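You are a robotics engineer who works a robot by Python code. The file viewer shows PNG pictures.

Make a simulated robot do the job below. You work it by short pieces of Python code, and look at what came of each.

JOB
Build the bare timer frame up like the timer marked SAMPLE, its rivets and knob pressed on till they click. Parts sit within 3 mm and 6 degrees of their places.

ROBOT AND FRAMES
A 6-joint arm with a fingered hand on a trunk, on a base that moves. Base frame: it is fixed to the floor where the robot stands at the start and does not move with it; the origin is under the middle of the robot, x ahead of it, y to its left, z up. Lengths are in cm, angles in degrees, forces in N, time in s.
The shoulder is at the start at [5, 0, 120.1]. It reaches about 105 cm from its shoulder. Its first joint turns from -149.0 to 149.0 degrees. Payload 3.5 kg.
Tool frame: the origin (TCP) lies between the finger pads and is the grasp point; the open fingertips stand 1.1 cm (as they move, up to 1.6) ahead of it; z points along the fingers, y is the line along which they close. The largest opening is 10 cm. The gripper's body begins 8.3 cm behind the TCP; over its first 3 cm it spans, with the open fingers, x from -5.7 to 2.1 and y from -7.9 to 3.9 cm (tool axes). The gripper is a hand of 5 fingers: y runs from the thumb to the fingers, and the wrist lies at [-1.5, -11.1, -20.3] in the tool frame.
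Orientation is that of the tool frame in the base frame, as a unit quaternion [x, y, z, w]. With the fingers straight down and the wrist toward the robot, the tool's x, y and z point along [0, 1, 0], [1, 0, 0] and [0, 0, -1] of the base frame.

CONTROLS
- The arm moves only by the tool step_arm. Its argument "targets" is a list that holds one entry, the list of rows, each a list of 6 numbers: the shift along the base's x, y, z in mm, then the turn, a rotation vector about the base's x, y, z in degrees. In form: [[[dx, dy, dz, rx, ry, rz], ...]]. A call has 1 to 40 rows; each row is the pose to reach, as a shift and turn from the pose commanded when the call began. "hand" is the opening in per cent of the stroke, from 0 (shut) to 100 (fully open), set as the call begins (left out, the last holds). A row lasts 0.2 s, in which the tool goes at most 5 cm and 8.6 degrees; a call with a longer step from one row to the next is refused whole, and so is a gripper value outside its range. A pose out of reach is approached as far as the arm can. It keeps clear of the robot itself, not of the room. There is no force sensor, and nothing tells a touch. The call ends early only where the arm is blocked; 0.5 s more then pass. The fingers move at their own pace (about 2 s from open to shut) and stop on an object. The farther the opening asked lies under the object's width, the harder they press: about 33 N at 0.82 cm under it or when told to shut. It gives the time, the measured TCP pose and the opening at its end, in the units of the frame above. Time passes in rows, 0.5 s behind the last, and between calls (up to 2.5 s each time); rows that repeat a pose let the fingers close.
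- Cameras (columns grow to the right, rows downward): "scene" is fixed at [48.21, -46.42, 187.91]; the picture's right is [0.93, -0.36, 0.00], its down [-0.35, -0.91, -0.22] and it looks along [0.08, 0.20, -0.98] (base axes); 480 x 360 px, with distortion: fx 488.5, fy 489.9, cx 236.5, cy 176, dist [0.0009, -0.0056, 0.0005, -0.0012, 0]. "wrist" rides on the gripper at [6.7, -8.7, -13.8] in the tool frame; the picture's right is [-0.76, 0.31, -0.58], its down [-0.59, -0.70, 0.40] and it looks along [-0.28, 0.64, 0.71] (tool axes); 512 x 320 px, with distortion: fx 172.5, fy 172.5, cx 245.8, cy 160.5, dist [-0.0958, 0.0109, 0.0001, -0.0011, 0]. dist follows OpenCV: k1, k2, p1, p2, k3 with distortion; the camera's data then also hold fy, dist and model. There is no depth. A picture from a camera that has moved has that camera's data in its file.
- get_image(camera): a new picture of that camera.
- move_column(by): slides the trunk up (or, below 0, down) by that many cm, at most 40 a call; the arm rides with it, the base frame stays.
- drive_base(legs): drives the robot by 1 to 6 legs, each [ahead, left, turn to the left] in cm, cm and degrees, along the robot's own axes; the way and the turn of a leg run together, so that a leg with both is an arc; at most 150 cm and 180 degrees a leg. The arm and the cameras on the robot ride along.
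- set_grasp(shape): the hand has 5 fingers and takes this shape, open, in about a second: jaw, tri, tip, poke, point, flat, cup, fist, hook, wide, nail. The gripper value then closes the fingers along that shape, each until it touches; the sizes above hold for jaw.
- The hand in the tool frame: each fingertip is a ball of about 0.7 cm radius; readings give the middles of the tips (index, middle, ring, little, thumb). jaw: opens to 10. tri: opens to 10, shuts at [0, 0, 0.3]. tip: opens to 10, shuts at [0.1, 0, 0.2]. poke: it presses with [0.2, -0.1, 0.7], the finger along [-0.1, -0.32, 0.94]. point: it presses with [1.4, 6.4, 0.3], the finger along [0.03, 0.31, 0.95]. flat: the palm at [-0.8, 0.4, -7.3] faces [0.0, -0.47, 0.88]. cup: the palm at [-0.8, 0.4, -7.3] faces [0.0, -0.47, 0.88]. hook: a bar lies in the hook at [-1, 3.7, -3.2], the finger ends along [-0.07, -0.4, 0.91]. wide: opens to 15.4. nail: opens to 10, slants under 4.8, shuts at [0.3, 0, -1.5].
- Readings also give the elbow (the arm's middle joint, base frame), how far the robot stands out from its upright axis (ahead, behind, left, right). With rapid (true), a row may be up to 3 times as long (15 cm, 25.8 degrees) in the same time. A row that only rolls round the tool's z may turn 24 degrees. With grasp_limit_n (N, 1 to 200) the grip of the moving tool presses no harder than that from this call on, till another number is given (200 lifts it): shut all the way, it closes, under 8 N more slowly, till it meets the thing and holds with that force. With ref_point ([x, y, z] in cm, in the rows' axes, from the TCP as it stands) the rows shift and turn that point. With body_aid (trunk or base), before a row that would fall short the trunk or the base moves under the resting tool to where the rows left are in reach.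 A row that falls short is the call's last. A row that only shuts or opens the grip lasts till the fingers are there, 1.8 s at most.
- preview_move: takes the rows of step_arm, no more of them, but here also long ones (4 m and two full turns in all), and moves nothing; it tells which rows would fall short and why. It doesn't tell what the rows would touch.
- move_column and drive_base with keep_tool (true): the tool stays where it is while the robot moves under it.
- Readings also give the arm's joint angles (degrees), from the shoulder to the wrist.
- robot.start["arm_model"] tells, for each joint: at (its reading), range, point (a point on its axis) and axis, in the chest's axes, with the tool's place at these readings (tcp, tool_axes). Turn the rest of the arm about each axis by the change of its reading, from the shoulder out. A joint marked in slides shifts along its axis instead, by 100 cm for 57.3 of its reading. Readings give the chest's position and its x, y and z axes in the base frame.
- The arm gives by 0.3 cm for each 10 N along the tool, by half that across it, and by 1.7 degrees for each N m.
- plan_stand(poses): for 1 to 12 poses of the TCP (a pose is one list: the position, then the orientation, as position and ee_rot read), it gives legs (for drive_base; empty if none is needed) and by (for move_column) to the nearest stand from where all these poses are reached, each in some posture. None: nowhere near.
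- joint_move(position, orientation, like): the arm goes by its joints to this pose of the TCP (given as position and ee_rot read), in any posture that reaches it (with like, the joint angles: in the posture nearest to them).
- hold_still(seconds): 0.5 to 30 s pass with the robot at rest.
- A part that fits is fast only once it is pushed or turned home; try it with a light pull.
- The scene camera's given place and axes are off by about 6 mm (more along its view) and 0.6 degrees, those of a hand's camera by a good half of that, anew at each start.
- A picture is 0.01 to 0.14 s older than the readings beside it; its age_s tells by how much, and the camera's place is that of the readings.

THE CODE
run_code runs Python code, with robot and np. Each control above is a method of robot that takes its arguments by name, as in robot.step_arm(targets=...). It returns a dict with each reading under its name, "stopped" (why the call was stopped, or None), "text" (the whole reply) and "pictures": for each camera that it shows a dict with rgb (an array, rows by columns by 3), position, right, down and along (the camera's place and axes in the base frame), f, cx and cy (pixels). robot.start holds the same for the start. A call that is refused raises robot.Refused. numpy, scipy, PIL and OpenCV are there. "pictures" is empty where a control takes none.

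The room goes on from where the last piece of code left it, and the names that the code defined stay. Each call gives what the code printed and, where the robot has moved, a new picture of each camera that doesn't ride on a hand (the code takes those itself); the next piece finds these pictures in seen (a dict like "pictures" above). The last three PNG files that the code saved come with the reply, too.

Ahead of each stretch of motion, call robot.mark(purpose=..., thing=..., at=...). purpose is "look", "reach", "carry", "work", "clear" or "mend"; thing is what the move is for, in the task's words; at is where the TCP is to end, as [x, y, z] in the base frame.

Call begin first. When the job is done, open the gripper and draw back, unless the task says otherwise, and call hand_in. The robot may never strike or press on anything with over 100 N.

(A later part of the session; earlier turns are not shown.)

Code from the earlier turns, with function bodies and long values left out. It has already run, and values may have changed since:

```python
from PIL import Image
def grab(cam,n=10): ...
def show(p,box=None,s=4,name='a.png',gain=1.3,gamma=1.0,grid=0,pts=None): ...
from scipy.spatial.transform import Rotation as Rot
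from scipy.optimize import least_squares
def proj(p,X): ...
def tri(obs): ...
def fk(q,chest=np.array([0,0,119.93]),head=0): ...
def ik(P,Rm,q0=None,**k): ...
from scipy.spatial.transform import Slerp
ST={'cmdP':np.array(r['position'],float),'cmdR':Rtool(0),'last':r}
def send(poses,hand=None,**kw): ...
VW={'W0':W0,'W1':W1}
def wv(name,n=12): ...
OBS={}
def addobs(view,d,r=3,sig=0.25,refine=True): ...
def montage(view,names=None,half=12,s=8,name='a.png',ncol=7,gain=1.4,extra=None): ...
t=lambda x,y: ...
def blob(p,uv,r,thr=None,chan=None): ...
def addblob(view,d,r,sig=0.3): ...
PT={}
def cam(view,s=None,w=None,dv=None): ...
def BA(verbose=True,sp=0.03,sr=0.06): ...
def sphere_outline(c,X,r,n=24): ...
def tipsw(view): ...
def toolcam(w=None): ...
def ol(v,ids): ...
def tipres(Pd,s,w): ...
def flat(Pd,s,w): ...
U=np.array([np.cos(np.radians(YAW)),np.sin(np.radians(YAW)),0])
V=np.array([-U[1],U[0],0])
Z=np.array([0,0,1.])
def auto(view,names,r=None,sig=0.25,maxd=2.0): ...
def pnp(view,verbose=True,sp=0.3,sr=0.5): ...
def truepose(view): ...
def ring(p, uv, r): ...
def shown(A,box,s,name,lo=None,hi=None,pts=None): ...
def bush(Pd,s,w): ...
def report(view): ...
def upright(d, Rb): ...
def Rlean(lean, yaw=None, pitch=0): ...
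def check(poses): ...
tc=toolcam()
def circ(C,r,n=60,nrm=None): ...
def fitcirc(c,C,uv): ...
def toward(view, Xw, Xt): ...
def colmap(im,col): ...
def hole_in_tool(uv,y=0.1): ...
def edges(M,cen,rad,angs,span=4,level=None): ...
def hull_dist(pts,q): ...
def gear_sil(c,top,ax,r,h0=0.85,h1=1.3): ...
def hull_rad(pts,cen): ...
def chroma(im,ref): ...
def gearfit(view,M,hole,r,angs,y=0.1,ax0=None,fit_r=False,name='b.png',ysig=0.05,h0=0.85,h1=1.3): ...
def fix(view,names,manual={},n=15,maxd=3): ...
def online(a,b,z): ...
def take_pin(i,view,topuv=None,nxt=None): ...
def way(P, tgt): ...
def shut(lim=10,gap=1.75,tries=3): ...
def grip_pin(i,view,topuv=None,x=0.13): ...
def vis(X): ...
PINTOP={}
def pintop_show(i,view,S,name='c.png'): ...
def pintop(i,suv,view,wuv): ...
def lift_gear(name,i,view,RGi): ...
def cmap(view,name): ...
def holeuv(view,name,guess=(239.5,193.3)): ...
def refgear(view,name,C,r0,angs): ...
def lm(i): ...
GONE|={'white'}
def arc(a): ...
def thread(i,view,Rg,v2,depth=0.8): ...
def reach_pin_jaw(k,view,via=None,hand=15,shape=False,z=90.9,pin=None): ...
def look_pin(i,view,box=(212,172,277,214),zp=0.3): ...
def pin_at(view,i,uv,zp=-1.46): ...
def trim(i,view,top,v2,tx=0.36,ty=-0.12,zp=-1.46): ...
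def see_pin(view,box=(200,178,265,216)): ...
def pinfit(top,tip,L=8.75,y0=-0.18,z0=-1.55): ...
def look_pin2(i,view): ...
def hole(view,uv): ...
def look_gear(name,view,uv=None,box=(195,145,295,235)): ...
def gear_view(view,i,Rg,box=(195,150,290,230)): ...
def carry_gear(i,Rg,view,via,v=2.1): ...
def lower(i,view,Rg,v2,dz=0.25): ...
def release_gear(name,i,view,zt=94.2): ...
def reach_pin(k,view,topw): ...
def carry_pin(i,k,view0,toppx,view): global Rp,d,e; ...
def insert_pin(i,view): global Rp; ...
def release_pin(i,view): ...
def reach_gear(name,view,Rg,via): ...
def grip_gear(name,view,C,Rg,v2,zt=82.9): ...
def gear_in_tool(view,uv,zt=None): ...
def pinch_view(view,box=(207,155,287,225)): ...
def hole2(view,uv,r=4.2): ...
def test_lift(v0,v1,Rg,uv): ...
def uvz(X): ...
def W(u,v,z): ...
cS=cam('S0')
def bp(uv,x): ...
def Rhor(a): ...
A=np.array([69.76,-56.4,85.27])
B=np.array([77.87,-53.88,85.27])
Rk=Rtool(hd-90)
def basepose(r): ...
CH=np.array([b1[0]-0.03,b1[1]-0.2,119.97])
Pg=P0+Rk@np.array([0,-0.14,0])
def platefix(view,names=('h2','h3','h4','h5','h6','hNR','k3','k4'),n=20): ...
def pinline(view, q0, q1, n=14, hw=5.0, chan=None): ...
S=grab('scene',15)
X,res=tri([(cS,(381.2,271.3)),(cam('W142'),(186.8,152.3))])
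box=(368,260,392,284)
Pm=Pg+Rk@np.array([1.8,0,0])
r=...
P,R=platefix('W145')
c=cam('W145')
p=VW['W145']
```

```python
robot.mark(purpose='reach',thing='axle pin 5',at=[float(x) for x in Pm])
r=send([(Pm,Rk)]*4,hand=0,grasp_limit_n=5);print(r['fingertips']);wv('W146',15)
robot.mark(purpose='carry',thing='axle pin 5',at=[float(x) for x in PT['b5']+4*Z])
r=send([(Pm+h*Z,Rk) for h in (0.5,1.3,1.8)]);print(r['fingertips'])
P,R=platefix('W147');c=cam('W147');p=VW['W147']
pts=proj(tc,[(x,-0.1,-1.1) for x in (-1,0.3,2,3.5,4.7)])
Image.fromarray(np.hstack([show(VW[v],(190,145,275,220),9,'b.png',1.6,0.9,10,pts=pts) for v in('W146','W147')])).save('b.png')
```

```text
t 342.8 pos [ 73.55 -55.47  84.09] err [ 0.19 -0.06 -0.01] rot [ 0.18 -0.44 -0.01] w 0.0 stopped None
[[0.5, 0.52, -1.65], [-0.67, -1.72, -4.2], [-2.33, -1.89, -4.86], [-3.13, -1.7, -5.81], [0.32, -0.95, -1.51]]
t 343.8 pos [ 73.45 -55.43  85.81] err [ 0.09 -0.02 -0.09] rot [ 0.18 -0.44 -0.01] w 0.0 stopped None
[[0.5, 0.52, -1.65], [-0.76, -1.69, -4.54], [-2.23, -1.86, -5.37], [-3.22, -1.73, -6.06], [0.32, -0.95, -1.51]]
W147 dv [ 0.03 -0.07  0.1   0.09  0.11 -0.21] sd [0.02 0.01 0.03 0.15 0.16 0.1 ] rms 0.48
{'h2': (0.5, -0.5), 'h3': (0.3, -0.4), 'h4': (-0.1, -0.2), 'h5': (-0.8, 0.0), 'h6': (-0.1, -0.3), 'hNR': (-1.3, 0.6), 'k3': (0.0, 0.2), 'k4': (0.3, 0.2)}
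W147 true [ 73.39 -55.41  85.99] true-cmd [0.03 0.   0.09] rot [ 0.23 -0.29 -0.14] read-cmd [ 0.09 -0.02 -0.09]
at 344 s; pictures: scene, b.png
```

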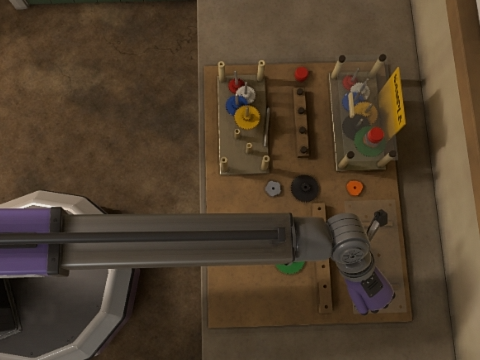

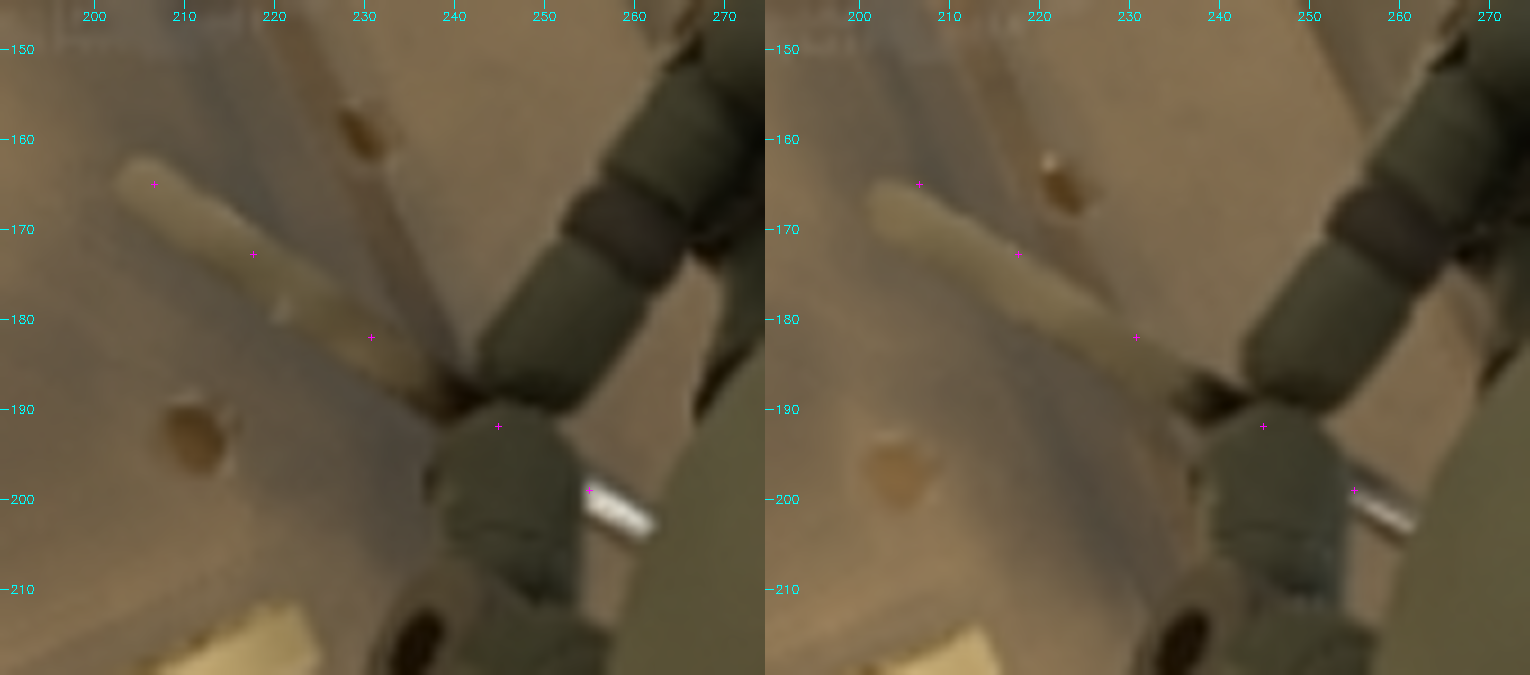

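```python
HS={'nail':[((0.5,0.5,-1.6),0.65),((0.7,1.4,-3.0),0.7),((0.8,2.1,-4.2),0.8),((0.95,2.65,-5.8),0.9),((1.1,3.2,-7.4),1.1),((0.3,-0.95,-1.5),0.75),((0.2,-2,-1.9),0.8),((0.1,-3.1,-2.3),1.15),((0.1,-4.2,-4.2),1.0),((0.2,-5.3,-6.2),1.5),((0.5,-4,-8),2.0),
 ((0.4,2,-8.3),2),((0.4,-1,-9.8),2),((0.2,-4,-11.5),2.3),((-3.6,1.8,-8.3),2.2),((-3.6,-1.5,-10),2.2),((-1.5,-7,-15),4.2),((-1.5,-11.1,-20.3),5.5),((6.8,-8.9,-14.6),2.2),((4,-9.5,-16),1.5),((-0.9,0.7,-3.9),0.9),((-0.9,-1.0,-3.9),0.8),((-0.7,1.9,-5.6),0.9),((-2.4,0.4,-4.4),0.9),((-2.4,-1.3,-4.6),0.8),((-2.4,1.6,-6),0.9),((-3.8,0,-5.3),0.9)]}
def obstacles(extra=(),skip=()):
    O={}
    for n in('pNL','pNR','pFL','pFR'): O[n]=('c',uvz(PT[n])[0],0.72)
    for i in range(6):
        b=uvz(PT['b%d'%(i+1)])[0];O['b%d'%(i+1)]=('c',b,0.55)
        if 'b%d'%(i+1) in GONE: O['pin%d'%(i+1)]=('c',np.r_[b[:2],93.25],0.3)
    for i,(nm,rr) in enumerate((('red',1.8),('white',2.1),('blue',2.45),('yellow',2.75),('black',3.05),('green',3.4))):
        if nm in GONE: b=uvz(PT['b%d'%(i+1)])[0];O[nm]=('c',b+[0,0,0.45],rr);O[nm+'P']=('c',b+[0,0,1.35],1.0)
        else: b=uvz(PT[nm])[0];O[nm]=('c',b+[0,0,-0.9],rr);O[nm+'P']=('c',b,1.0)
    for nm in('gray','orange'):
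        if nm not in GONE: O[nm]=('c',uvz(PT[nm])[0],1.75)
    if 'knob' not in GONE: O['knob']=('c',uvz(PT['knob'])[0],1.35)
    for k in range(4):
        if 'r%d'%(k+1) not in GONE: O['r%d'%(k+1)]=('c',uvz(PT['r%d'%(k+1)])[0]+[0,0,0.45],0.68)
    O['tray']=('b',(56.3,96,-34.5,23,83.3));O['table']=('b',(53.65,110,-80,80,82.4));O['base']=('b',(58.5,69.2,-3,20.2,84.25));O['rrack']=('b',(75.7,78.1,-0.1,17,84.95));O['prack']=('b',(78.2,80.6,-32.7,-10,85.8))
    O['sample']=('b',(84,95,-3,20.3,94.6));O['wall']=('b',(103,130,-90,90,200))
    if 'plate' not in GONE: O['plate']=('b',(85,95.8,-33,-9.8,85.0));O['handle']=('b',(86.4,87.45,-23.8,-18.8,86.55))
    O.update(extra)
    return {k:v for k,v in O.items() if k not in skip}
def clear(poses,extra=[],shape='nail',skip=(),top=6,O=None):
    O=obstacles(skip=skip) if O is None else O;best={}
    S_=HS[shape]+list(extra);C=np.array([s[0] for s in S_],float);rr=np.array([s[1] for s in S_])
    for j,(P,R) in enumerate(poses):
        X=P+C@R.T;X=np.c_[X@U,X@V,X[:,2]]
        for n,o in O.items():
            if o[0]=='c': dh=np.hypot(X[:,0]-o[1][0],X[:,1]-o[1][1])-o[2];dz=X[:,2]-o[1][2]
            else:
                b=o[1];du=np.maximum(b[0]-X[:,0],X[:,0]-b[1]);dv=np.maximum(b[2]-X[:,1],X[:,1]-b[3]);dh=np.hypot(np.maximum(du,0),np.maximum(dv,0))+np.minimum(np.maximum(du,dv),0);dz=X[:,2]-b[4]
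            dd=np.hypot(np.maximum(dh,0),np.maximum(dz,0))+np.minimum(np.maximum(dh,dz),0)-rr;k=dd.argmin()
            if n not in best or dd[k]<best[n][0]: best[n]=(round(float(dd[k]),2),j,tuple(np.round(C[k],1).tolist()))
    print(sorted(best.items(),key=lambda x:x[1][0])[:top])
from scipy.interpolate import PchipInterpolator
def ease(n):
    t=np.arange(1,n+1)/n;w=np.minimum(1,np.minimum((np.arange(n)+0.6)/3.5,(n-np.arange(n)-0.4)/4.0));return np.cumsum(w)/w.sum()
def smooth(wps,n,ref=np.zeros(3),rs=None):
    # the point ref follows a smooth curve through the way points; the turn is spread by rs (fractions at the way points)
    Ps=np.array([ST['cmdP']+ST['cmdR']@ref]+[w for w in wps[0]]);s=np.r_[0,np.cumsum(np.linalg.norm(np.diff(Ps,axis=0),axis=1)**0.8)];s/=s[-1]
    f=PchipInterpolator(s,Ps);fr=PchipInterpolator(s,np.r_[0,rs]);sl=Slerp([0,1],Rot.from_matrix(np.array([ST['cmdR'],wps[1]])))
    out=[]
    for x in ease(n):
        x=min(x,1);R=sl(float(np.clip(fr(x),0,1))).as_matrix();out.append((f(x)-R@ref,R))
    q=[(ST['cmdP'],ST['cmdR'])]+out
    print('max step',max(np.linalg.norm(b[0]-a[0]) for a,b in zip(q,q[1:])).round(2),'max turn',max(np.degrees(Rot.from_matrix(b[1]@a[1].T).magnitude()) for a,b in zip(q,q[1:])).round(1))
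    return out
def preview(poses):
    P0,R0_=ST['cmdP'],ST['cmdR']
    rows=[[float(v) for v in np.r_[(np.array(P)-P0)*10,np.degrees(Rot.from_matrix(R@R0_.T).as_rotvec())]] for P,R in poses]
    print(robot.preview_move(targets=[rows])['text'][:600])
def joints(poses,q0):
    out=[]
    for P,R in poses:
        q0,e=ik(P,R,q0=q0,chest=CH);out.append(q0)
    return np.round(np.array(out)[:,[0,1,3,4,5,6]],0)
G=np.array([0.35,-0.13,-1.1]);d=np.array([np.cos(np.radians(5)),0,np.sin(np.radians(5))]);e=G+4.5*d
Rp=upright(d,Rhor(-8));b=PT['b5']
Gt=b+(1.0+4.5)*Z;G0=ST['cmdP']+Rk@G
plan=smooth(([G0+3.5*Z+W(-0.5,0.3,0),W(76,-19,97.5),W(65,-4,98.5),W(62.5,4.2,97.5),Gt],Rp),27,G,[0.0,0.45,0.92,1,1])
PINS=[(G+k*d,0.25) for k in np.arange(-4.2,4.6,0.7)]
clear(plan,PINS);preview(plan);print(joints(plan[::2],[28,80,0,18,-30,-55,57]))
clear([(plan[-1][0]-h*Z,Rp) for h in (1,2,2.8)])
```

```text
max step 2.59 max turn 12.8
[('b5', (1.05, 26, (4.5, -0.1, -0.7))), ('handle', (1.32, 0, (0.1, -3.1, -2.3))), ('yellow', (1.64, 26, (4.5, -0.1, -0.7))), ('plate', (1.7, 0, (4.5, -0.1, -0.7))), ('pNL', (2.49, 26, (0.2, -5.3, -6.2))), ('pin4', (2.69, 26, (0.5, 0.5, -1.6)))]
would fall short: row 16, 17, 18, 19, 20, 21, 22, 23, 24, 25, 26, 27 (row 16: joint 4 at its end (1 is at the shoulder); short by 1.1 cm and 5.0 degrees; another posture of the arm reaches the last pose; with body_aid the robot looks for a place from which the rows are in reach)
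fingertips at the last pose, as now bent (base frame): [[60.6, -15.1, 93.5], [57.1, -15.7, 95.0], [56.5, -15.7, 96.6], [56.0, -15.2, 97.6], [60.1, -16.5, 93.7]]
[[  19.   80.   19.  -34.  -61.   65.]
 [  19.   82.   18.  -33.  -62.   64.]
 [  18.   83.   17.  -35.  -62.   62.]
 [  15.   83.   13.  -47.  -54.   57.]
 [  12.   80.    9.  -65.  -41.   54.]
 [  10.   76.    6.  -85.  -30.   58.]
 [   9.   73.    4. -116.  -22.   72.]
 [   8.   70.    2. -158.  -19.   98.]
 [   7.   68.    1. -190.  -20.  117.]
 [   5.   68.    0. -203.  -21.  121.]
 [   1.   68.    0. -206.  -21.  119.]
 [  -2.   67.    0. -202.  -21.  114.]
 [  -3.   64.    1. -197.  -23.  109.]
 [  -3.   63.    2. -196.  -24.  108.]]
[('pNL', (1.84, 2, (0.2, -5.3, -6.2))), ('b5', (1.96, 2, (0.5, 0.5, -1.6))), ('yellow', (2.28, 2, (0.5, 0.5, -1.6))), ('yellowP', (2.59, 2, (0.5, 0.5, -1.6))), ('pin4', (2.68, 0, (0.5, 0.5, -1.6))), ('b6', (3.1, 2, (0.1, -3.1, -2.3)))]
at 344 s; pictures: scene
```

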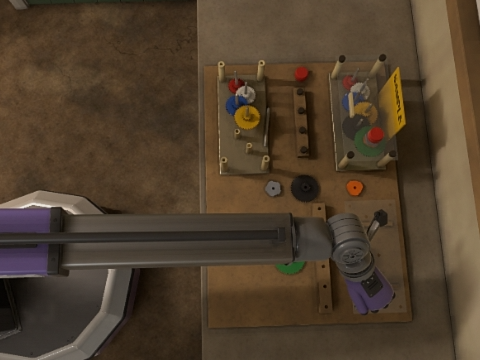

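```python
def jangles():
    import re
    return np.array([float(x) for x in re.search(r'joint angles: \[(.*?)\]',ST['last']['text']).group(1).split(',')])
def smoothj(wps,Rend,n,ref,rs,qend0):
    # as smooth, but the wrist's three joints go straight from their start to their end
    Ps=np.array([ST['cmdP']+ST['cmdR']@ref]+list(wps));s=np.r_[0,np.cumsum(np.linalg.norm(np.diff(Ps,axis=0),axis=1)**0.8)];s/=s[-1]
    f=PchipInterpolator(s,Ps);fr=PchipInterpolator(s,np.r_[0,rs])
    ends=[i for i,x in enumerate(rs) if x>=1];ie=ends[0]+1;starts=[i for i,x in enumerate(rs) if x<=0];i0=starts[-1]+1 if starts else 0
    qa,_=ik(Ps[i0]-ST['cmdR']@ref,ST['cmdR'],q0=jangles(),chest=CH);qb,_=ik(Ps[ie]-Rend@ref,Rend,q0=qend0,chest=CH);print(qa,qb)
    out=[];q=qa.copy()
    for x in ease(n):
        x=min(x,1);k=float(np.clip(fr(x),0,1));X=f(x)
        if k<=1e-9: R=ST['cmdR']
        elif k>=1-1e-9: R=Rend
        else:
            q[4:]=qa[4:]+k*(qb[4:]-qa[4:])
            def g_(a):
                qq=q.copy();qq[[0,1,3]]=a;p,R=fk(qq,chest=CH);return p+R@ref-X
            q[[0,1,3]]=least_squares(g_,q[[0,1,3]]).x;R=Rot.from_matrix(fk(q,chest=CH)[1]).as_matrix()
        out.append((X-R@ref,R))
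    qq=[(ST['cmdP'],ST['cmdR'])]+out
    print('max step',max(np.linalg.norm(b[0]-a[0]) for a,b in zip(qq,qq[1:])).round(2),'max turn',max(np.degrees(Rot.from_matrix(b[1]@a[1].T).magnitude()) for a,b in zip(qq,qq[1:])).round(1))
    return out
print(jangles())
Rp=upright(d,Rhor(-5))
plan=smoothj([G0+2.5*Z+W(-0.3,0.2,0),W(76,-19,96.5),W(65.5,-4,98),W(62.6,4.4,96.8),Gt],Rp,33,G,[0.0,0.42,0.84,1,1],[0,65,0,1,-20,25,-70])
clear(plan,PINS);preview(plan);print(joints(plan[::2],jangles()))
print([round(float(np.degrees(np.arcsin(-(R@d)[2])))) for P,R in plan])
```

```text
[ 19.2  80.2   0.   18.6 -33.5 -60.3  65.5]
[ 18.99  81.88   0.    18.32 -33.21 -62.28  64.4 ] [ -0.38  66.45   0.     0.7  -32.9   22.87 -57.02]
max step 2.05 max turn 9.6
[('b5', (1.05, 32, (4.5, -0.1, -0.7))), ('handle', (1.25, 0, (0.1, -3.1, -2.3))), ('plate', (1.61, 0, (4.5, -0.1, -0.7))), ('yellow', (1.64, 32, (4.5, -0.1, -0.7))), ('pNL', (2.18, 32, (0.2, -5.3, -6.2))), ('yellowP', (2.7, 32, (4.5, -0.1, -0.7)))]
every row is in reach
fingertips at the last pose, as now bent (base frame): [[60.5, -15.1, 93.5], [57.1, -15.9, 95.0], [56.5, -15.9, 96.6], [55.9, -15.5, 97.6], [60.1, -16.5, 93.7]]
[[ 19.  80.  19. -34. -61.  65.]
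 [ 19.  81.  18. -33. -62.  65.]
 [ 19.  83.  17. -33. -61.  62.]
 [ 18.  83.  15. -33. -54.  53.]
 [ 17.  83.  12. -33. -44.  39.]
 [ 16.  82.   9. -33. -34.  24.]
 [ 15.  81.   6. -33. -25.  12.]
 [ 13.  79.   5. -33. -18.   1.]
 [ 12.  77.   3. -33. -10. -10.]
 [ 10.  75.   2. -33.  -3. -20.]
 [  7.  73.   1. -33.   4. -30.]
 [  5.  71.   0. -33.  10. -38.]
 [  3.  69.   0. -33.  16. -47.]
 [  1.  67.   1. -33.  21. -55.]
 [ -1.  66.   1. -32.  23. -58.]
 [ -2.  64.   1. -28.  24. -62.]
 [ -2.  63.   2. -27.  25. -63.]]
code206:28: RuntimeWarning: invalid value encountered in arcsin
  print([round(float(np.degrees(np.arcsin(-(R@d)[2])))) for P,R in plan])
Traceback (most recent call last):
  File "code206", line 28, in <module>
    print([round(float(np.degrees(np.arcsin(-(R@d)[2])))) for P,R in plan])
           ~~~~~^^^^^^^^^^^^^^^^^^^^^^^^^^^^^^^^^^^^^^^^^
ValueError: cannot convert float NaN to integer
at 344 s; pictures: scene
```

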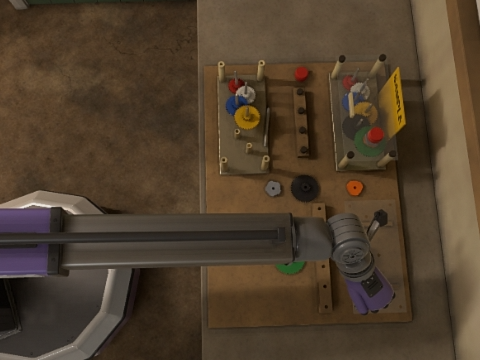

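```python
plan=smoothj([G0+2.5*Z+W(-0.3,0.2,0),W(76.5,-18,95.5),W(65.3,-3.5,97),W(62.6,4.4,95.6),Gt],Rp,38,G,[0.0,0.45,0.85,1,1],[0,65,0,1,-20,25,-70])
clear(plan,PINS);preview(plan);J=joints(plan,jangles());print(J[:,2])
q_=[(ST['cmdP'],ST['cmdR'])]+plan
mt=max(np.degrees(Rot.from_matrix(b_[1]@a_[1].T).magnitude()) for a_,b_ in zip(q_,q_[1:]))
if mt<8.5:
    r=send(plan);print(r['text'])
    p=wv('W148',20);c=cam('W148')
    show(p,(0,0,512,320),2,'a.png',1.3,0.9,20,pts=np.r_[proj(c,[PT[n] for n in('b5','b6','pNL','pNR','pFL','pFR')]),proj(tc,[e])])
    S=grab('scene',15);VW['S148']=S;show(S,(170,80,280,190),9,'c.png',1.4,0.9,10,pts=proj(cS,[b,ST['cmdP']+Rp@e,ST['cmdP']+Rp@(e-8.75*d)]))
```

```text
[ 18.99  81.88   0.    18.32 -33.21 -62.28  64.4 ] [ -0.38  65.18   0.     0.98 -31.34  23.95 -58.71]
max step 1.69 max turn 8.6
[('b5', (1.05, 37, (4.5, -0.1, -0.7))), ('handle', (1.22, 0, (0.1, -3.1, -2.3))), ('plate', (1.57, 0, (4.5, -0.1, -0.7))), ('yellow', (1.64, 37, (4.5, -0.1, -0.7))), ('pNL', (2.18, 37, (0.2, -5.3, -6.2))), ('yellowP', (2.7, 37, (4.5, -0.1, -0.7)))]
every row is in reach
fingertips at the last pose, as now bent (base frame): [[60.5, -15.1, 93.5], [57.1, -15.9, 95.0], [56.5, -15.9, 96.6], [55.9, -15.5, 97.6], [60.1, -16.5, 93.7]]
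[19. 19. 19. 18. 18. 17. 16. 15. 14. 13. 11. 10.  9.  8.  7.  6.  5.  5.  4.  3.  3.  2.  2.  1.  1.  1.  0.  0.  0.  0.  1.  1.  1.  1.  1.  1.  2.
  2.]
at 344 s; pictures: scene
```

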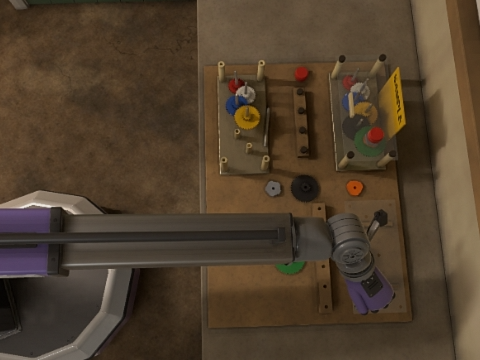

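```python
Rp=upright(d,Rhor(-3))
plan=smoothj([G0+2.5*Z+W(-0.3,0.2,0),W(77,-17.5,95.0),W(65.4,-3.8,96.8),W(62.7,4.4,95.4),Gt],Rp,38,G,[0.0,0.41,0.82,1,1],[0,65,0,1,-20,25,-70])
clear(plan,PINS);preview(plan);clear([(plan[-1][0]-h*Z,Rp) for h in (1,2,2.8)])
def maxturn(plan):
    q_=[(ST['cmdP'],ST['cmdR'])]+plan
    return max(np.degrees(Rot.from_matrix(b_[1]@a_[1].T).magnitude()) for a_,b_ in zip(q_,q_[1:]))
if maxturn(plan)<8.5:
    r=send(plan);print(r['text'])
    p=wv('W148',20);c=cam('W148')
    show(p,(0,0,512,320),2,'a.png',1.3,0.9,20,pts=np.r_[proj(c,[PT[n] for n in('b5','b6','pNL','pNR','pFL','pFR')]),proj(tc,[e])])
    S=grab('scene',15);VW['S148']=S;show(S,(170,80,280,190),9,'c.png',1.4,0.9,10,pts=proj(cS,[b,ST['cmdP']+Rp@e,ST['cmdP']+Rp@(e-8.75*d)]))
```

```text
[ 18.99  81.88   0.    18.32 -33.21 -62.28  64.4 ] [  0.62  65.06   0.     1.13 -37.34  25.58 -53.5 ]
max step 1.68 max turn 8.0
[('b5', (1.05, 37, (4.5, -0.1, -0.7))), ('handle', (1.22, 0, (0.1, -3.1, -2.3))), ('plate', (1.57, 0, (4.5, -0.1, -0.7))), ('yellow', (1.64, 37, (4.5, -0.1, -0.7))), ('pNL', (1.98, 37, (0.2, -5.3, -6.2))), ('yellowP', (2.7, 37, (4.5, -0.1, -0.7)))]
every row is in reach
fingertips at the last pose, as now bent (base frame): [[60.5, -15.1, 93.5], [57.1, -16.0, 95.0], [56.5, -16.1, 96.6], [55.9, -15.6, 97.6], [60.2, -16.5, 93.7]]
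[('pNL', (1.21, 2, (0.2, -5.3, -6.2))), ('b5', (1.96, 2, (0.5, 0.5, -1.6))), ('yellow', (2.3, 2, (0.5, 0.5, -1.6))), ('yellowP', (2.65, 2, (0.5, 0.5, -1.6))), ('pin4', (2.75, 0, (0.5, 0.5, -1.6))), ('b6', (2.88, 2, (0.1, -3.1, -2.3)))]
t 352.4 pos [ 61.9  -16.31  93.87] err [ 0.11 -0.22  0.04] rot [ 0.55 -0.15  0.19] w 0.0 stopped None
time_s: 352.4
position: [61.9, -16.31, 93.87]
ee_rot: [0.146, 0.723, -0.127, 0.663]
grip_width: 0.0
shape: nail
fingertips: [[0.5, 0.52, -1.65], [-0.76, -1.69, -4.54], [-2.23, -1.86, -5.37], [-3.22, -1.73, -6.06], [0.32, -0.95, -1.51]]
joint angles: [-0.3, 63.2, 0.0, 1.6, -33.8, 26.9, -56.6]
elbow: [30.04, -19.14, 101.85]
joints allow a turn about the tool's z of: [300.0, -20.0]
trunk travel left (down, up): [-69.6, 1.4]
robot x, y, heading: [-11.45, -19.07, 0.1]
stands out: [72.6, 34.0, 32.0, 31.9]
chest position: [-11.14, -19.07, 119.94]
chest axes: [[1.0, -0.0018, -0.0006], [0.0018, 1.0, -0.0007], [0.0006, 0.0007, 1.0]]
at 352 s; pictures: scene, a.png, c.png
```

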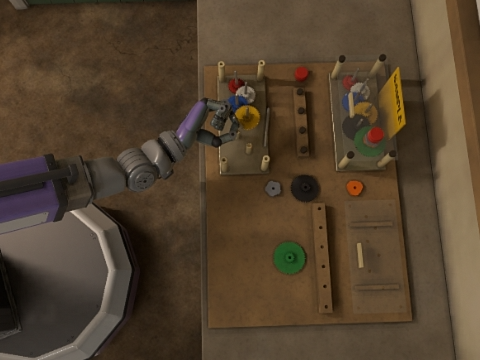

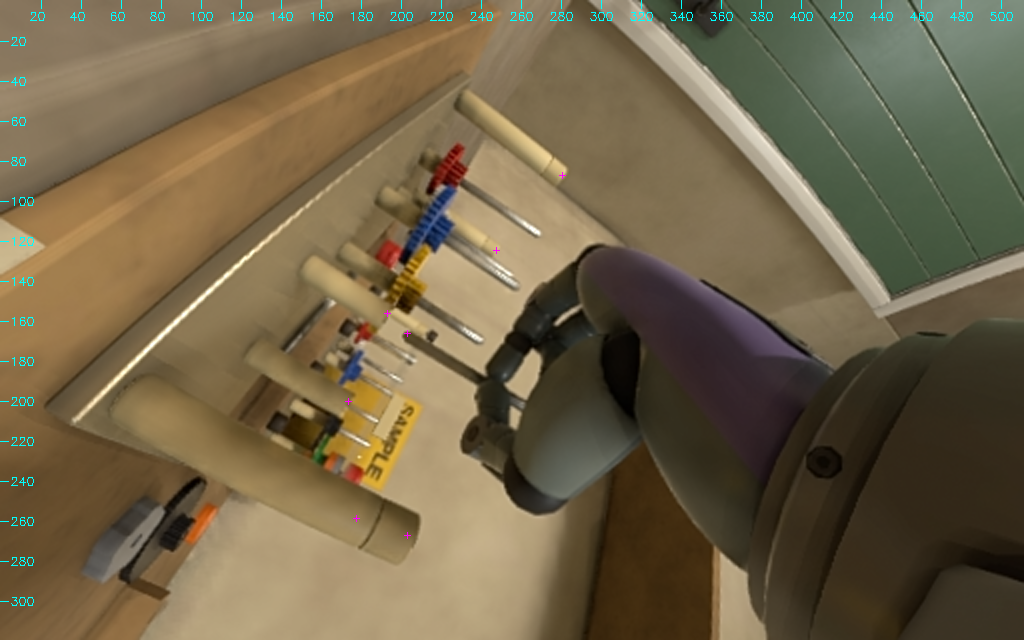

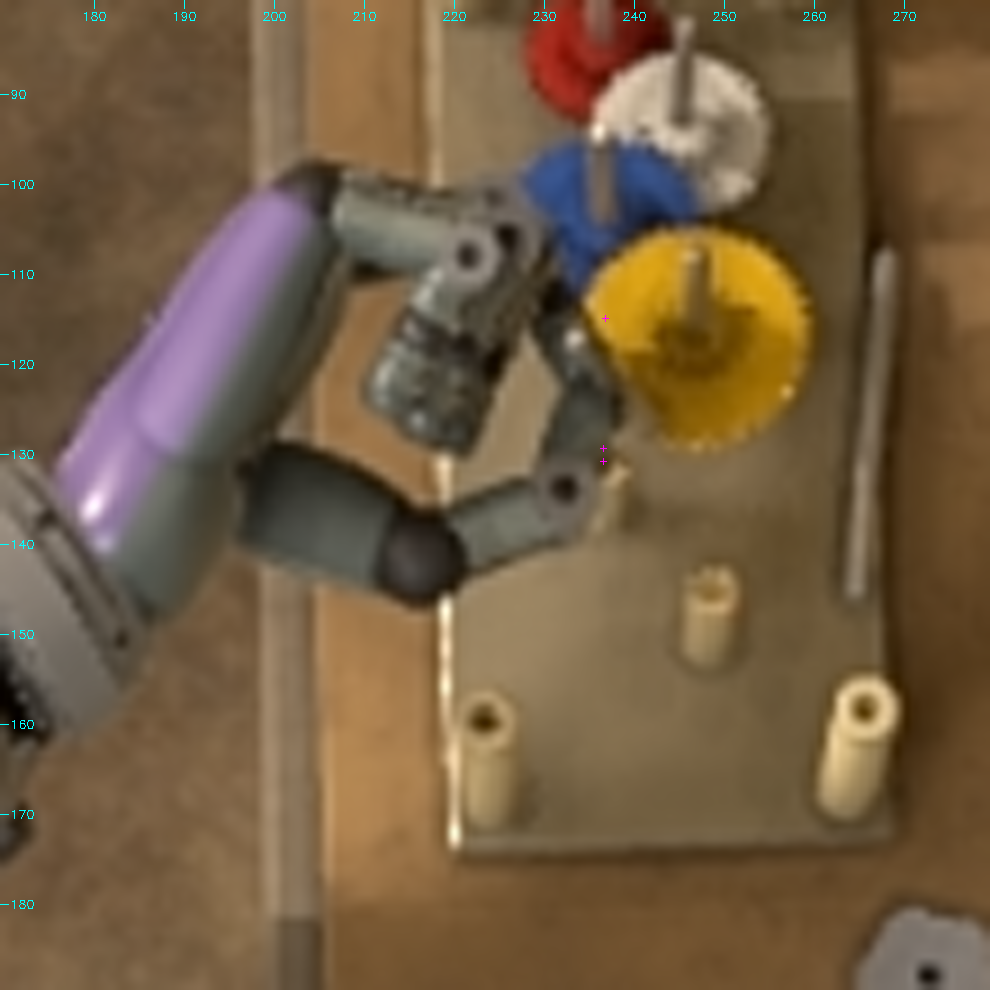

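```python
p=VW['W148'];c=cam('W148')
pts=np.r_[proj(c,[PT[n] for n in('b5','b6','pNR','pFL','pFR')]+[PT[n]*[1,1,0]+[0,0,84.25] for n in('b5','b6')]+[PINTOP[i] for i in (1,2,3)]),proj(tc,[e,G,G-2*d])]
show(p,(140,110,270,220),9,'a.png',1.5,0.9,10,pts=pts)
q=proj(cS,[b,ST['cmdP']+Rp@e,ST['cmdP']+Rp@G,ST['cmdP']+Rp@(e-8.75*d)]+[ST['cmdP']+Rp@t for t in p['tips'][[0,4]]])
show(S,(220,103,250,143),24,'c.png',1.8,0.9,5,pts=q);print(q,PINTOP)
```

```text
[[236.55 130.82]
 [236.56 129.32]
 [236.64 122.2 ]
 [236.73 114.86]
 [233.95 119.26]
 [234.55 125.9 ]] {1: array([65.41, -8.14, 93.05]), 2: array([ 62.9 , -10.04,  93.05]), 3: array([ 63.89, -13.48,  93.05])}
at 352 s; pictures: a.png, c.png
```

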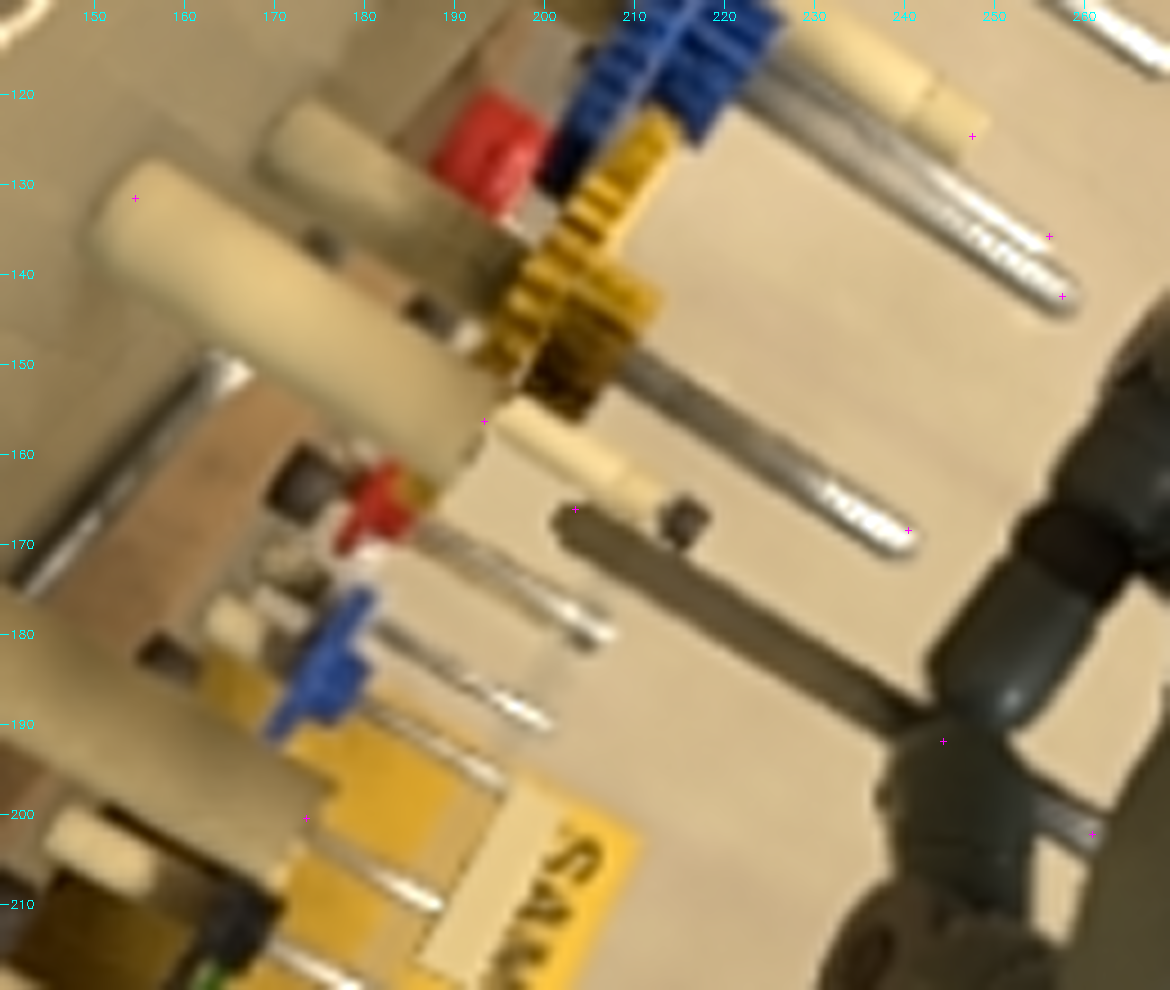

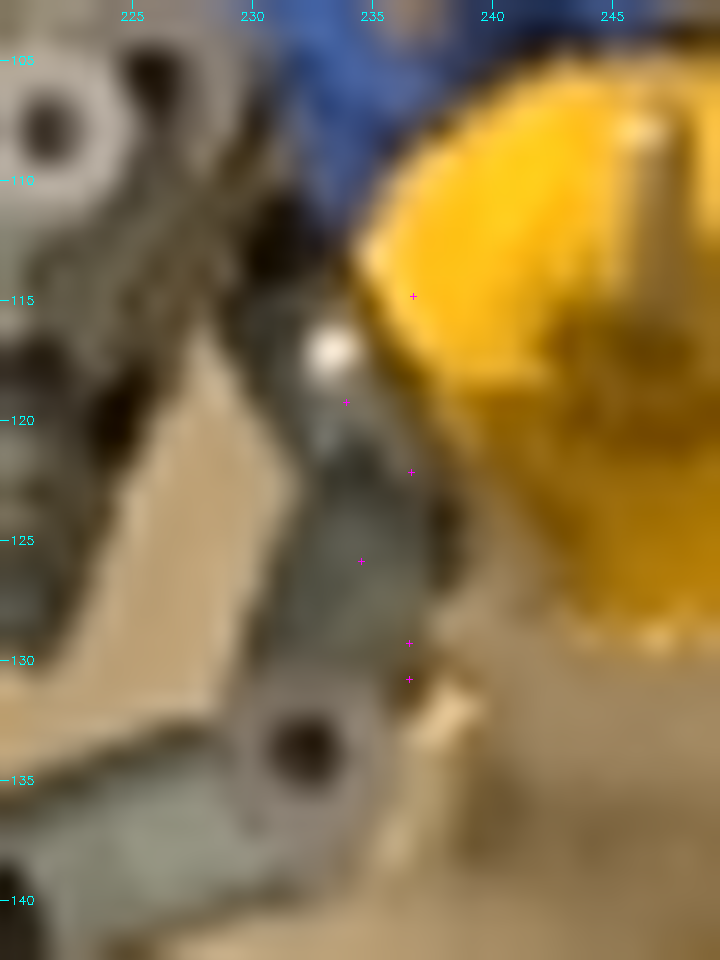

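```python
S=grab('scene',60);VW['S148']=S
box=(226,108,246,138);im=S['rgb']
a=show(S,box,24,'c.png',2.2,0.8,5);b_=shown(im[...,2]/(im.sum(2)+10),box,24,'c.png');c_=shown(np.log(im.sum(2)+20),box,24,'c.png')
Image.fromarray(np.hstack([a,b_,c_])).save('c.png')
Image.fromarray(np.hstack([show(p,bx,14,'a.png',1.5,0.9,5,pts=proj(c,[PT[n] for n in('b5','b6','pNL','pFL','pFR')])) for bx in((175,245,220,290),(265,65,295,110),(175,135,215,180))])).save('a.png')
```

```text
at 352 s; pictures: c.png, a.png
```

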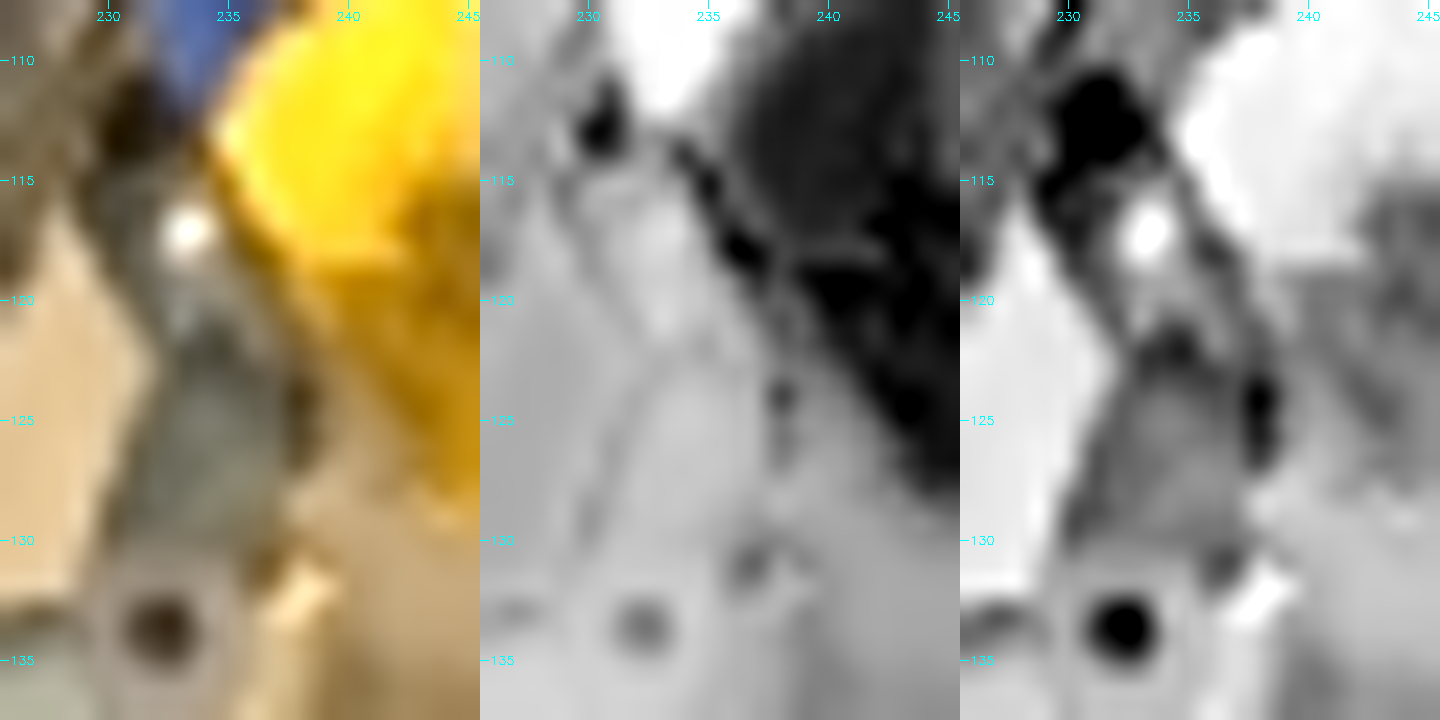

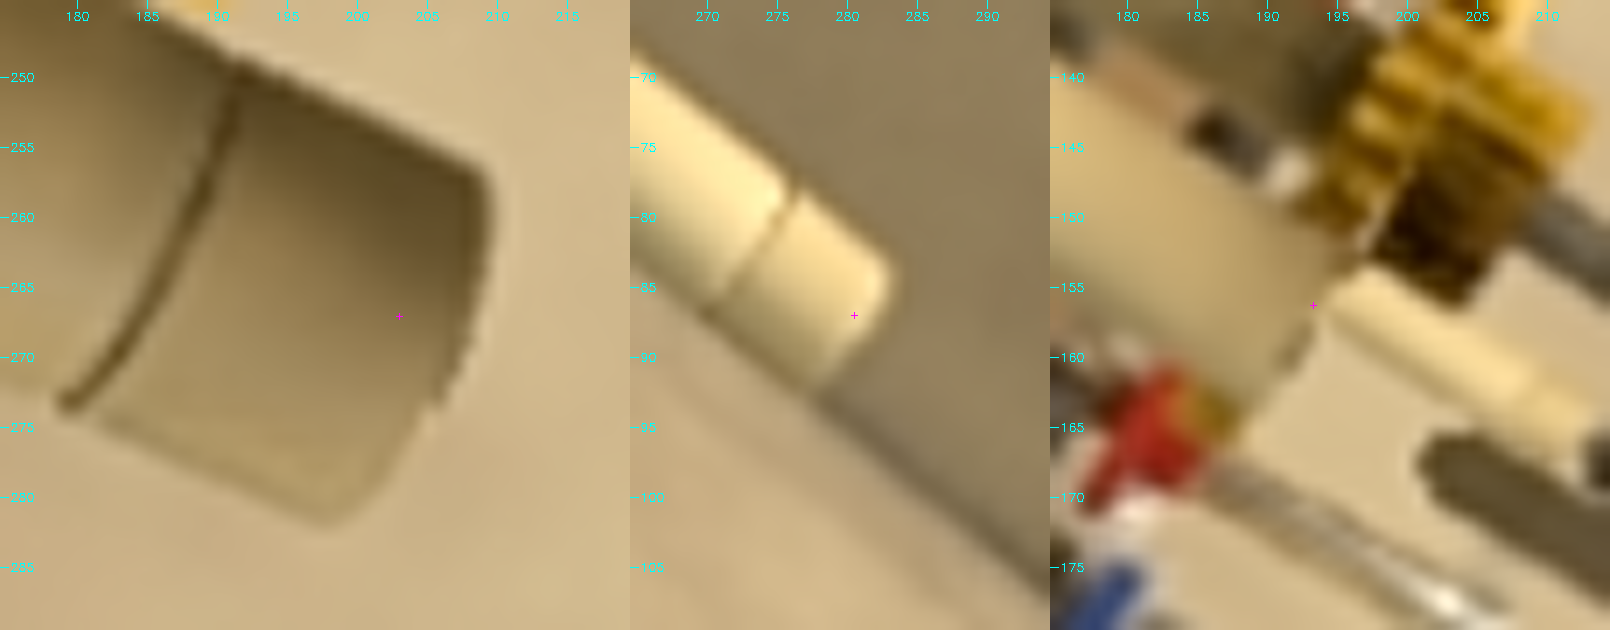

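```python
from scipy.ndimage import map_coordinates
for i in (2,3): PT['t%d'%(i+1)]=PINTOP[i]
for n,q,s in (('pNL',(203.7,269.5),0.5),('pFL',(280.1,88.2),0.4),('b5',(191.8,159.2),0.5),('t4',(239.4,169.7),0.7),('t3',(257.6,142.9),0.7),('sFL',(215.5,167.6),0.7)):
    OBS[('W148',n)]=(np.array(q),s)
pnp('W148',sp=0.15,sr=0.2);P,R=report('W148');c=cam('W148')
def hangfit(view,tipw,linew,tops=None,tips=None,L=8.75):
    P,R=truepose(view)
    def mk(a):
        d=np.array([1,a[2],a[3]]);d/=np.linalg.norm(d);G=np.array([0.35,a[0],a[1]]);return G,d,G+a[4]*d
    def f(a):
        G,d,e=mk(a);r=[(a[0]+0.13)/0.08,(a[1]+1.15)/0.1]
        r+=list((proj(tc,[e])[0]-tipw)/0.3)
        q=proj(tc,[G-2*d,G+2*d]);t=(q[1]-q[0])/np.linalg.norm(q[1]-q[0])
        r+=[((np.array(w)-q[0])@[-t[1],t[0]])/0.3 for w in linew]
        if tops is not None: r+=list((proj(cS,[P+R@(e-(L-0.15)*d)])[0]-tops)/0.5)
        if tips is not None: r+=list((proj(cS,[P+R@e])[0]-tips)/np.array([0.5,1.0]))
        return np.array(r)
    s=least_squares(f,[-0.13,-1.15,0,0.1,4.5]);G,d,e=mk(s.x);print('G',G,'tilt y,z',np.degrees(s.x[2:4]),'len',s.x[4].round(2),'res',s.fun.round(1))
    return G,d,e
G,d,e=hangfit('W148',(201.0,166.6),[(220,177.9),(235,187.0),(258,200.2)],(233.7,117.0),(238.3,126.8))
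print('tip-bush',uvz(P+R@e-b),'dir',uvz(R@d)*57.3)
pts=proj(tc,[G+k*d for k in (-2,-1.5,1,2,3,4)]+[e])
show(p,(180,145,270,215),12,'a.png',1.5,0.9,5,pts=np.r_[pts,proj(c,[b+k*Z for k in(-3,-2,-1,0,1)])])
show(S,(226,108,246,138),24,'c.png',2.2,0.8,5,pts=proj(cS,[P+R@e,P+R@G,P+R@(e-8.6*d),b]+[P+R@t for t in p['tips'][[0,4]]]))
```

```text
W148 dv [-0.06  0.13 -0.07  0.2  -0.05  0.04] sd [0.06 0.02 0.03 0.15 0.17 0.17] rms 0.6
{'pNL': (-0.5, 0.2), 'pFL': (-0.2, -0.0), 'b5': (1.2, -0.9), 't4': (0.8, 0.1), 't3': (-0.5, 0.9), 'sFL': (-0.1, -0.2)}
W148 true [ 61.86 -16.21  93.95] true-cmd [ 0.07 -0.13  0.13] rot [ 0.61 -0.08  0.13] read-cmd [ 0.11 -0.22  0.04]
G [ 0.35 -0.24 -1.23] tilt y,z [ 2.38 11.96] len 4.69 res [-1.4 -0.8  0.2  0.   0.  -0.9 -0.1  1.2  0.4  1.5  2.4]
tip-bush [[0.53 0.01 0.99]] dir [[  6.88   2.87 -56.73]]
at 352 s; pictures: a.png, c.png
```

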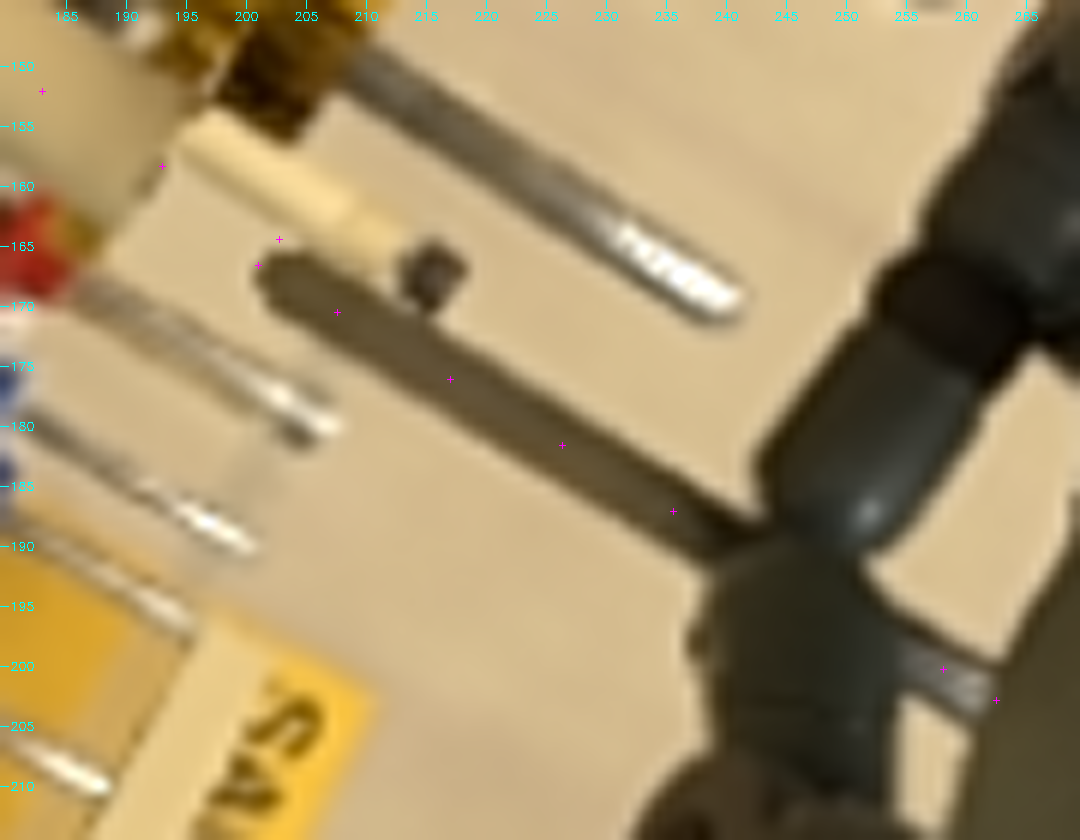

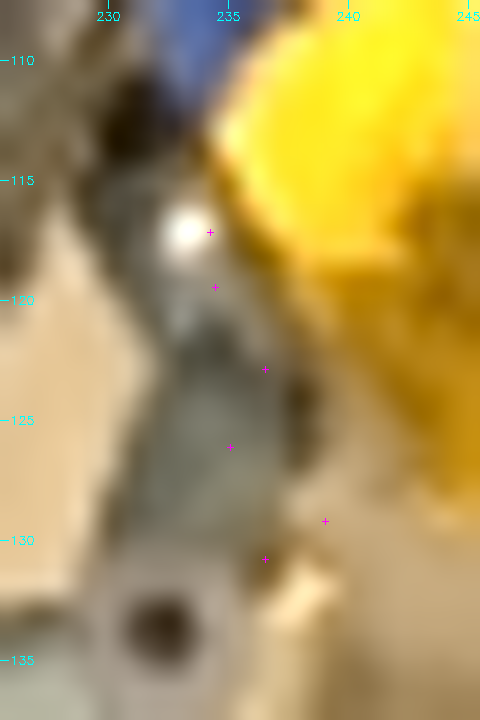

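```python
def align(view,b,h,e,d,bias=np.zeros(3)):
    P,R=truepose(view);cP,cR=VW[view]['cmd'];Rn=upright(d,R)@R.T@cR
    tipc=cP+cR@e+(b+h*Z-(P+R@e))+bias
    return tipc-Rn@e,Rn
P1,R1=align('W148',b,0.45,e,d,bias=0.08*U);clear([(P1-h*Z,R1) for h in (0,1,2.3)])
P0,Rc=ST['cmdP'],ST['cmdR'];sl=Slerp([0,1],Rot.from_matrix(np.array([Rc,R1])));t0=P0+Rc@e;t1=P1+R1@e
rows=[]
for k,kz in ((0.25,0.1),(0.7,0.4),(1,0.8),(1,1)):
    Rr=sl(k).as_matrix();t=t0+(t1-t0)*np.array([k,k,kz]);rows.append((t-Rr@e,Rr))
r=send(rows);print(r['fingertips'])
p=wv('W149',20);c=cam('W149');S=grab('scene',60);VW['S149']=S
pts=np.r_[proj(c,[PT[n] for n in('b5','b6','pNL','pFL','pFR','t3','t4','sFL')]),proj(tc,[e,G,G-2*d])]
print({n:proj(c,PT[n])[0].round(1) for n in('b5','b6','pNL','pFL','pFR','t3','t4','sFL')})
show(p,(170,125,270,215),12,'a.png',1.5,0.9,5,pts=pts)
P,R=truepose('W149')
box=(226,110,246,140);im=S['rgb']
Image.fromarray(np.hstack([show(S,box,24,'c.png',2.2,0.8,5,pts=proj(cS,[P+R@e,P+R@G,P+R@(e-8.6*d),b]+[P+R@t for t in p['tips'][[0,4]]])),shown(np.log(im.sum(2)+20),box,24,'c.png')])).save('c.png')
q1=proj(c,PT['pNL'])[0];q2=proj(c,PT['pFL'])[0]
Image.fromarray(np.hstack([show(p,(q[0]-20,q[1]-20,int(q[0]-20)+40,int(q[1]-20)+40),14,'b.png',1.5,0.9,5,pts=[q]) for q in(q1,q2)])).save('b.png')
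```

```text
[('pNL', (1.25, 2, (0.2, -5.3, -6.2))), ('b5', (1.98, 2, (0.5, 0.5, -1.6))), ('yellow', (2.25, 2, (0.5, 0.5, -1.6))), ('yellowP', (2.5, 2, (0.5, 0.5, -1.6))), ('pin4', (2.55, 0, (0.5, 0.5, -1.6))), ('b6', (2.95, 2, (0.1, -3.1, -2.3)))]
t 353.5 pos [ 62.2  -15.93  93.09] err [ 0.22  0.   -0.08] rot [0.61 0.33 0.01] w 0.0 stopped None
[[0.5, 0.52, -1.65], [-0.76, -1.69, -4.54], [-2.23, -1.86, -5.37], [-3.22, -1.73, -6.06], [0.32, -0.95, -1.51]]
{'b5': array([197.2, 163.6]), 'b6': array([179.3, 207.1]), 'pNL': array([198.6, 271.4]), 'pFL': array([285. ,  92.6]), 'pFR': array([256.3, 132.6]), 't3': array([263.3, 148.5]), 't4': array([247.1, 175.2]), 'sFL': array([229.2, 176.5])}
at 353 s; pictures: scene, a.png, c.png, b.png
```

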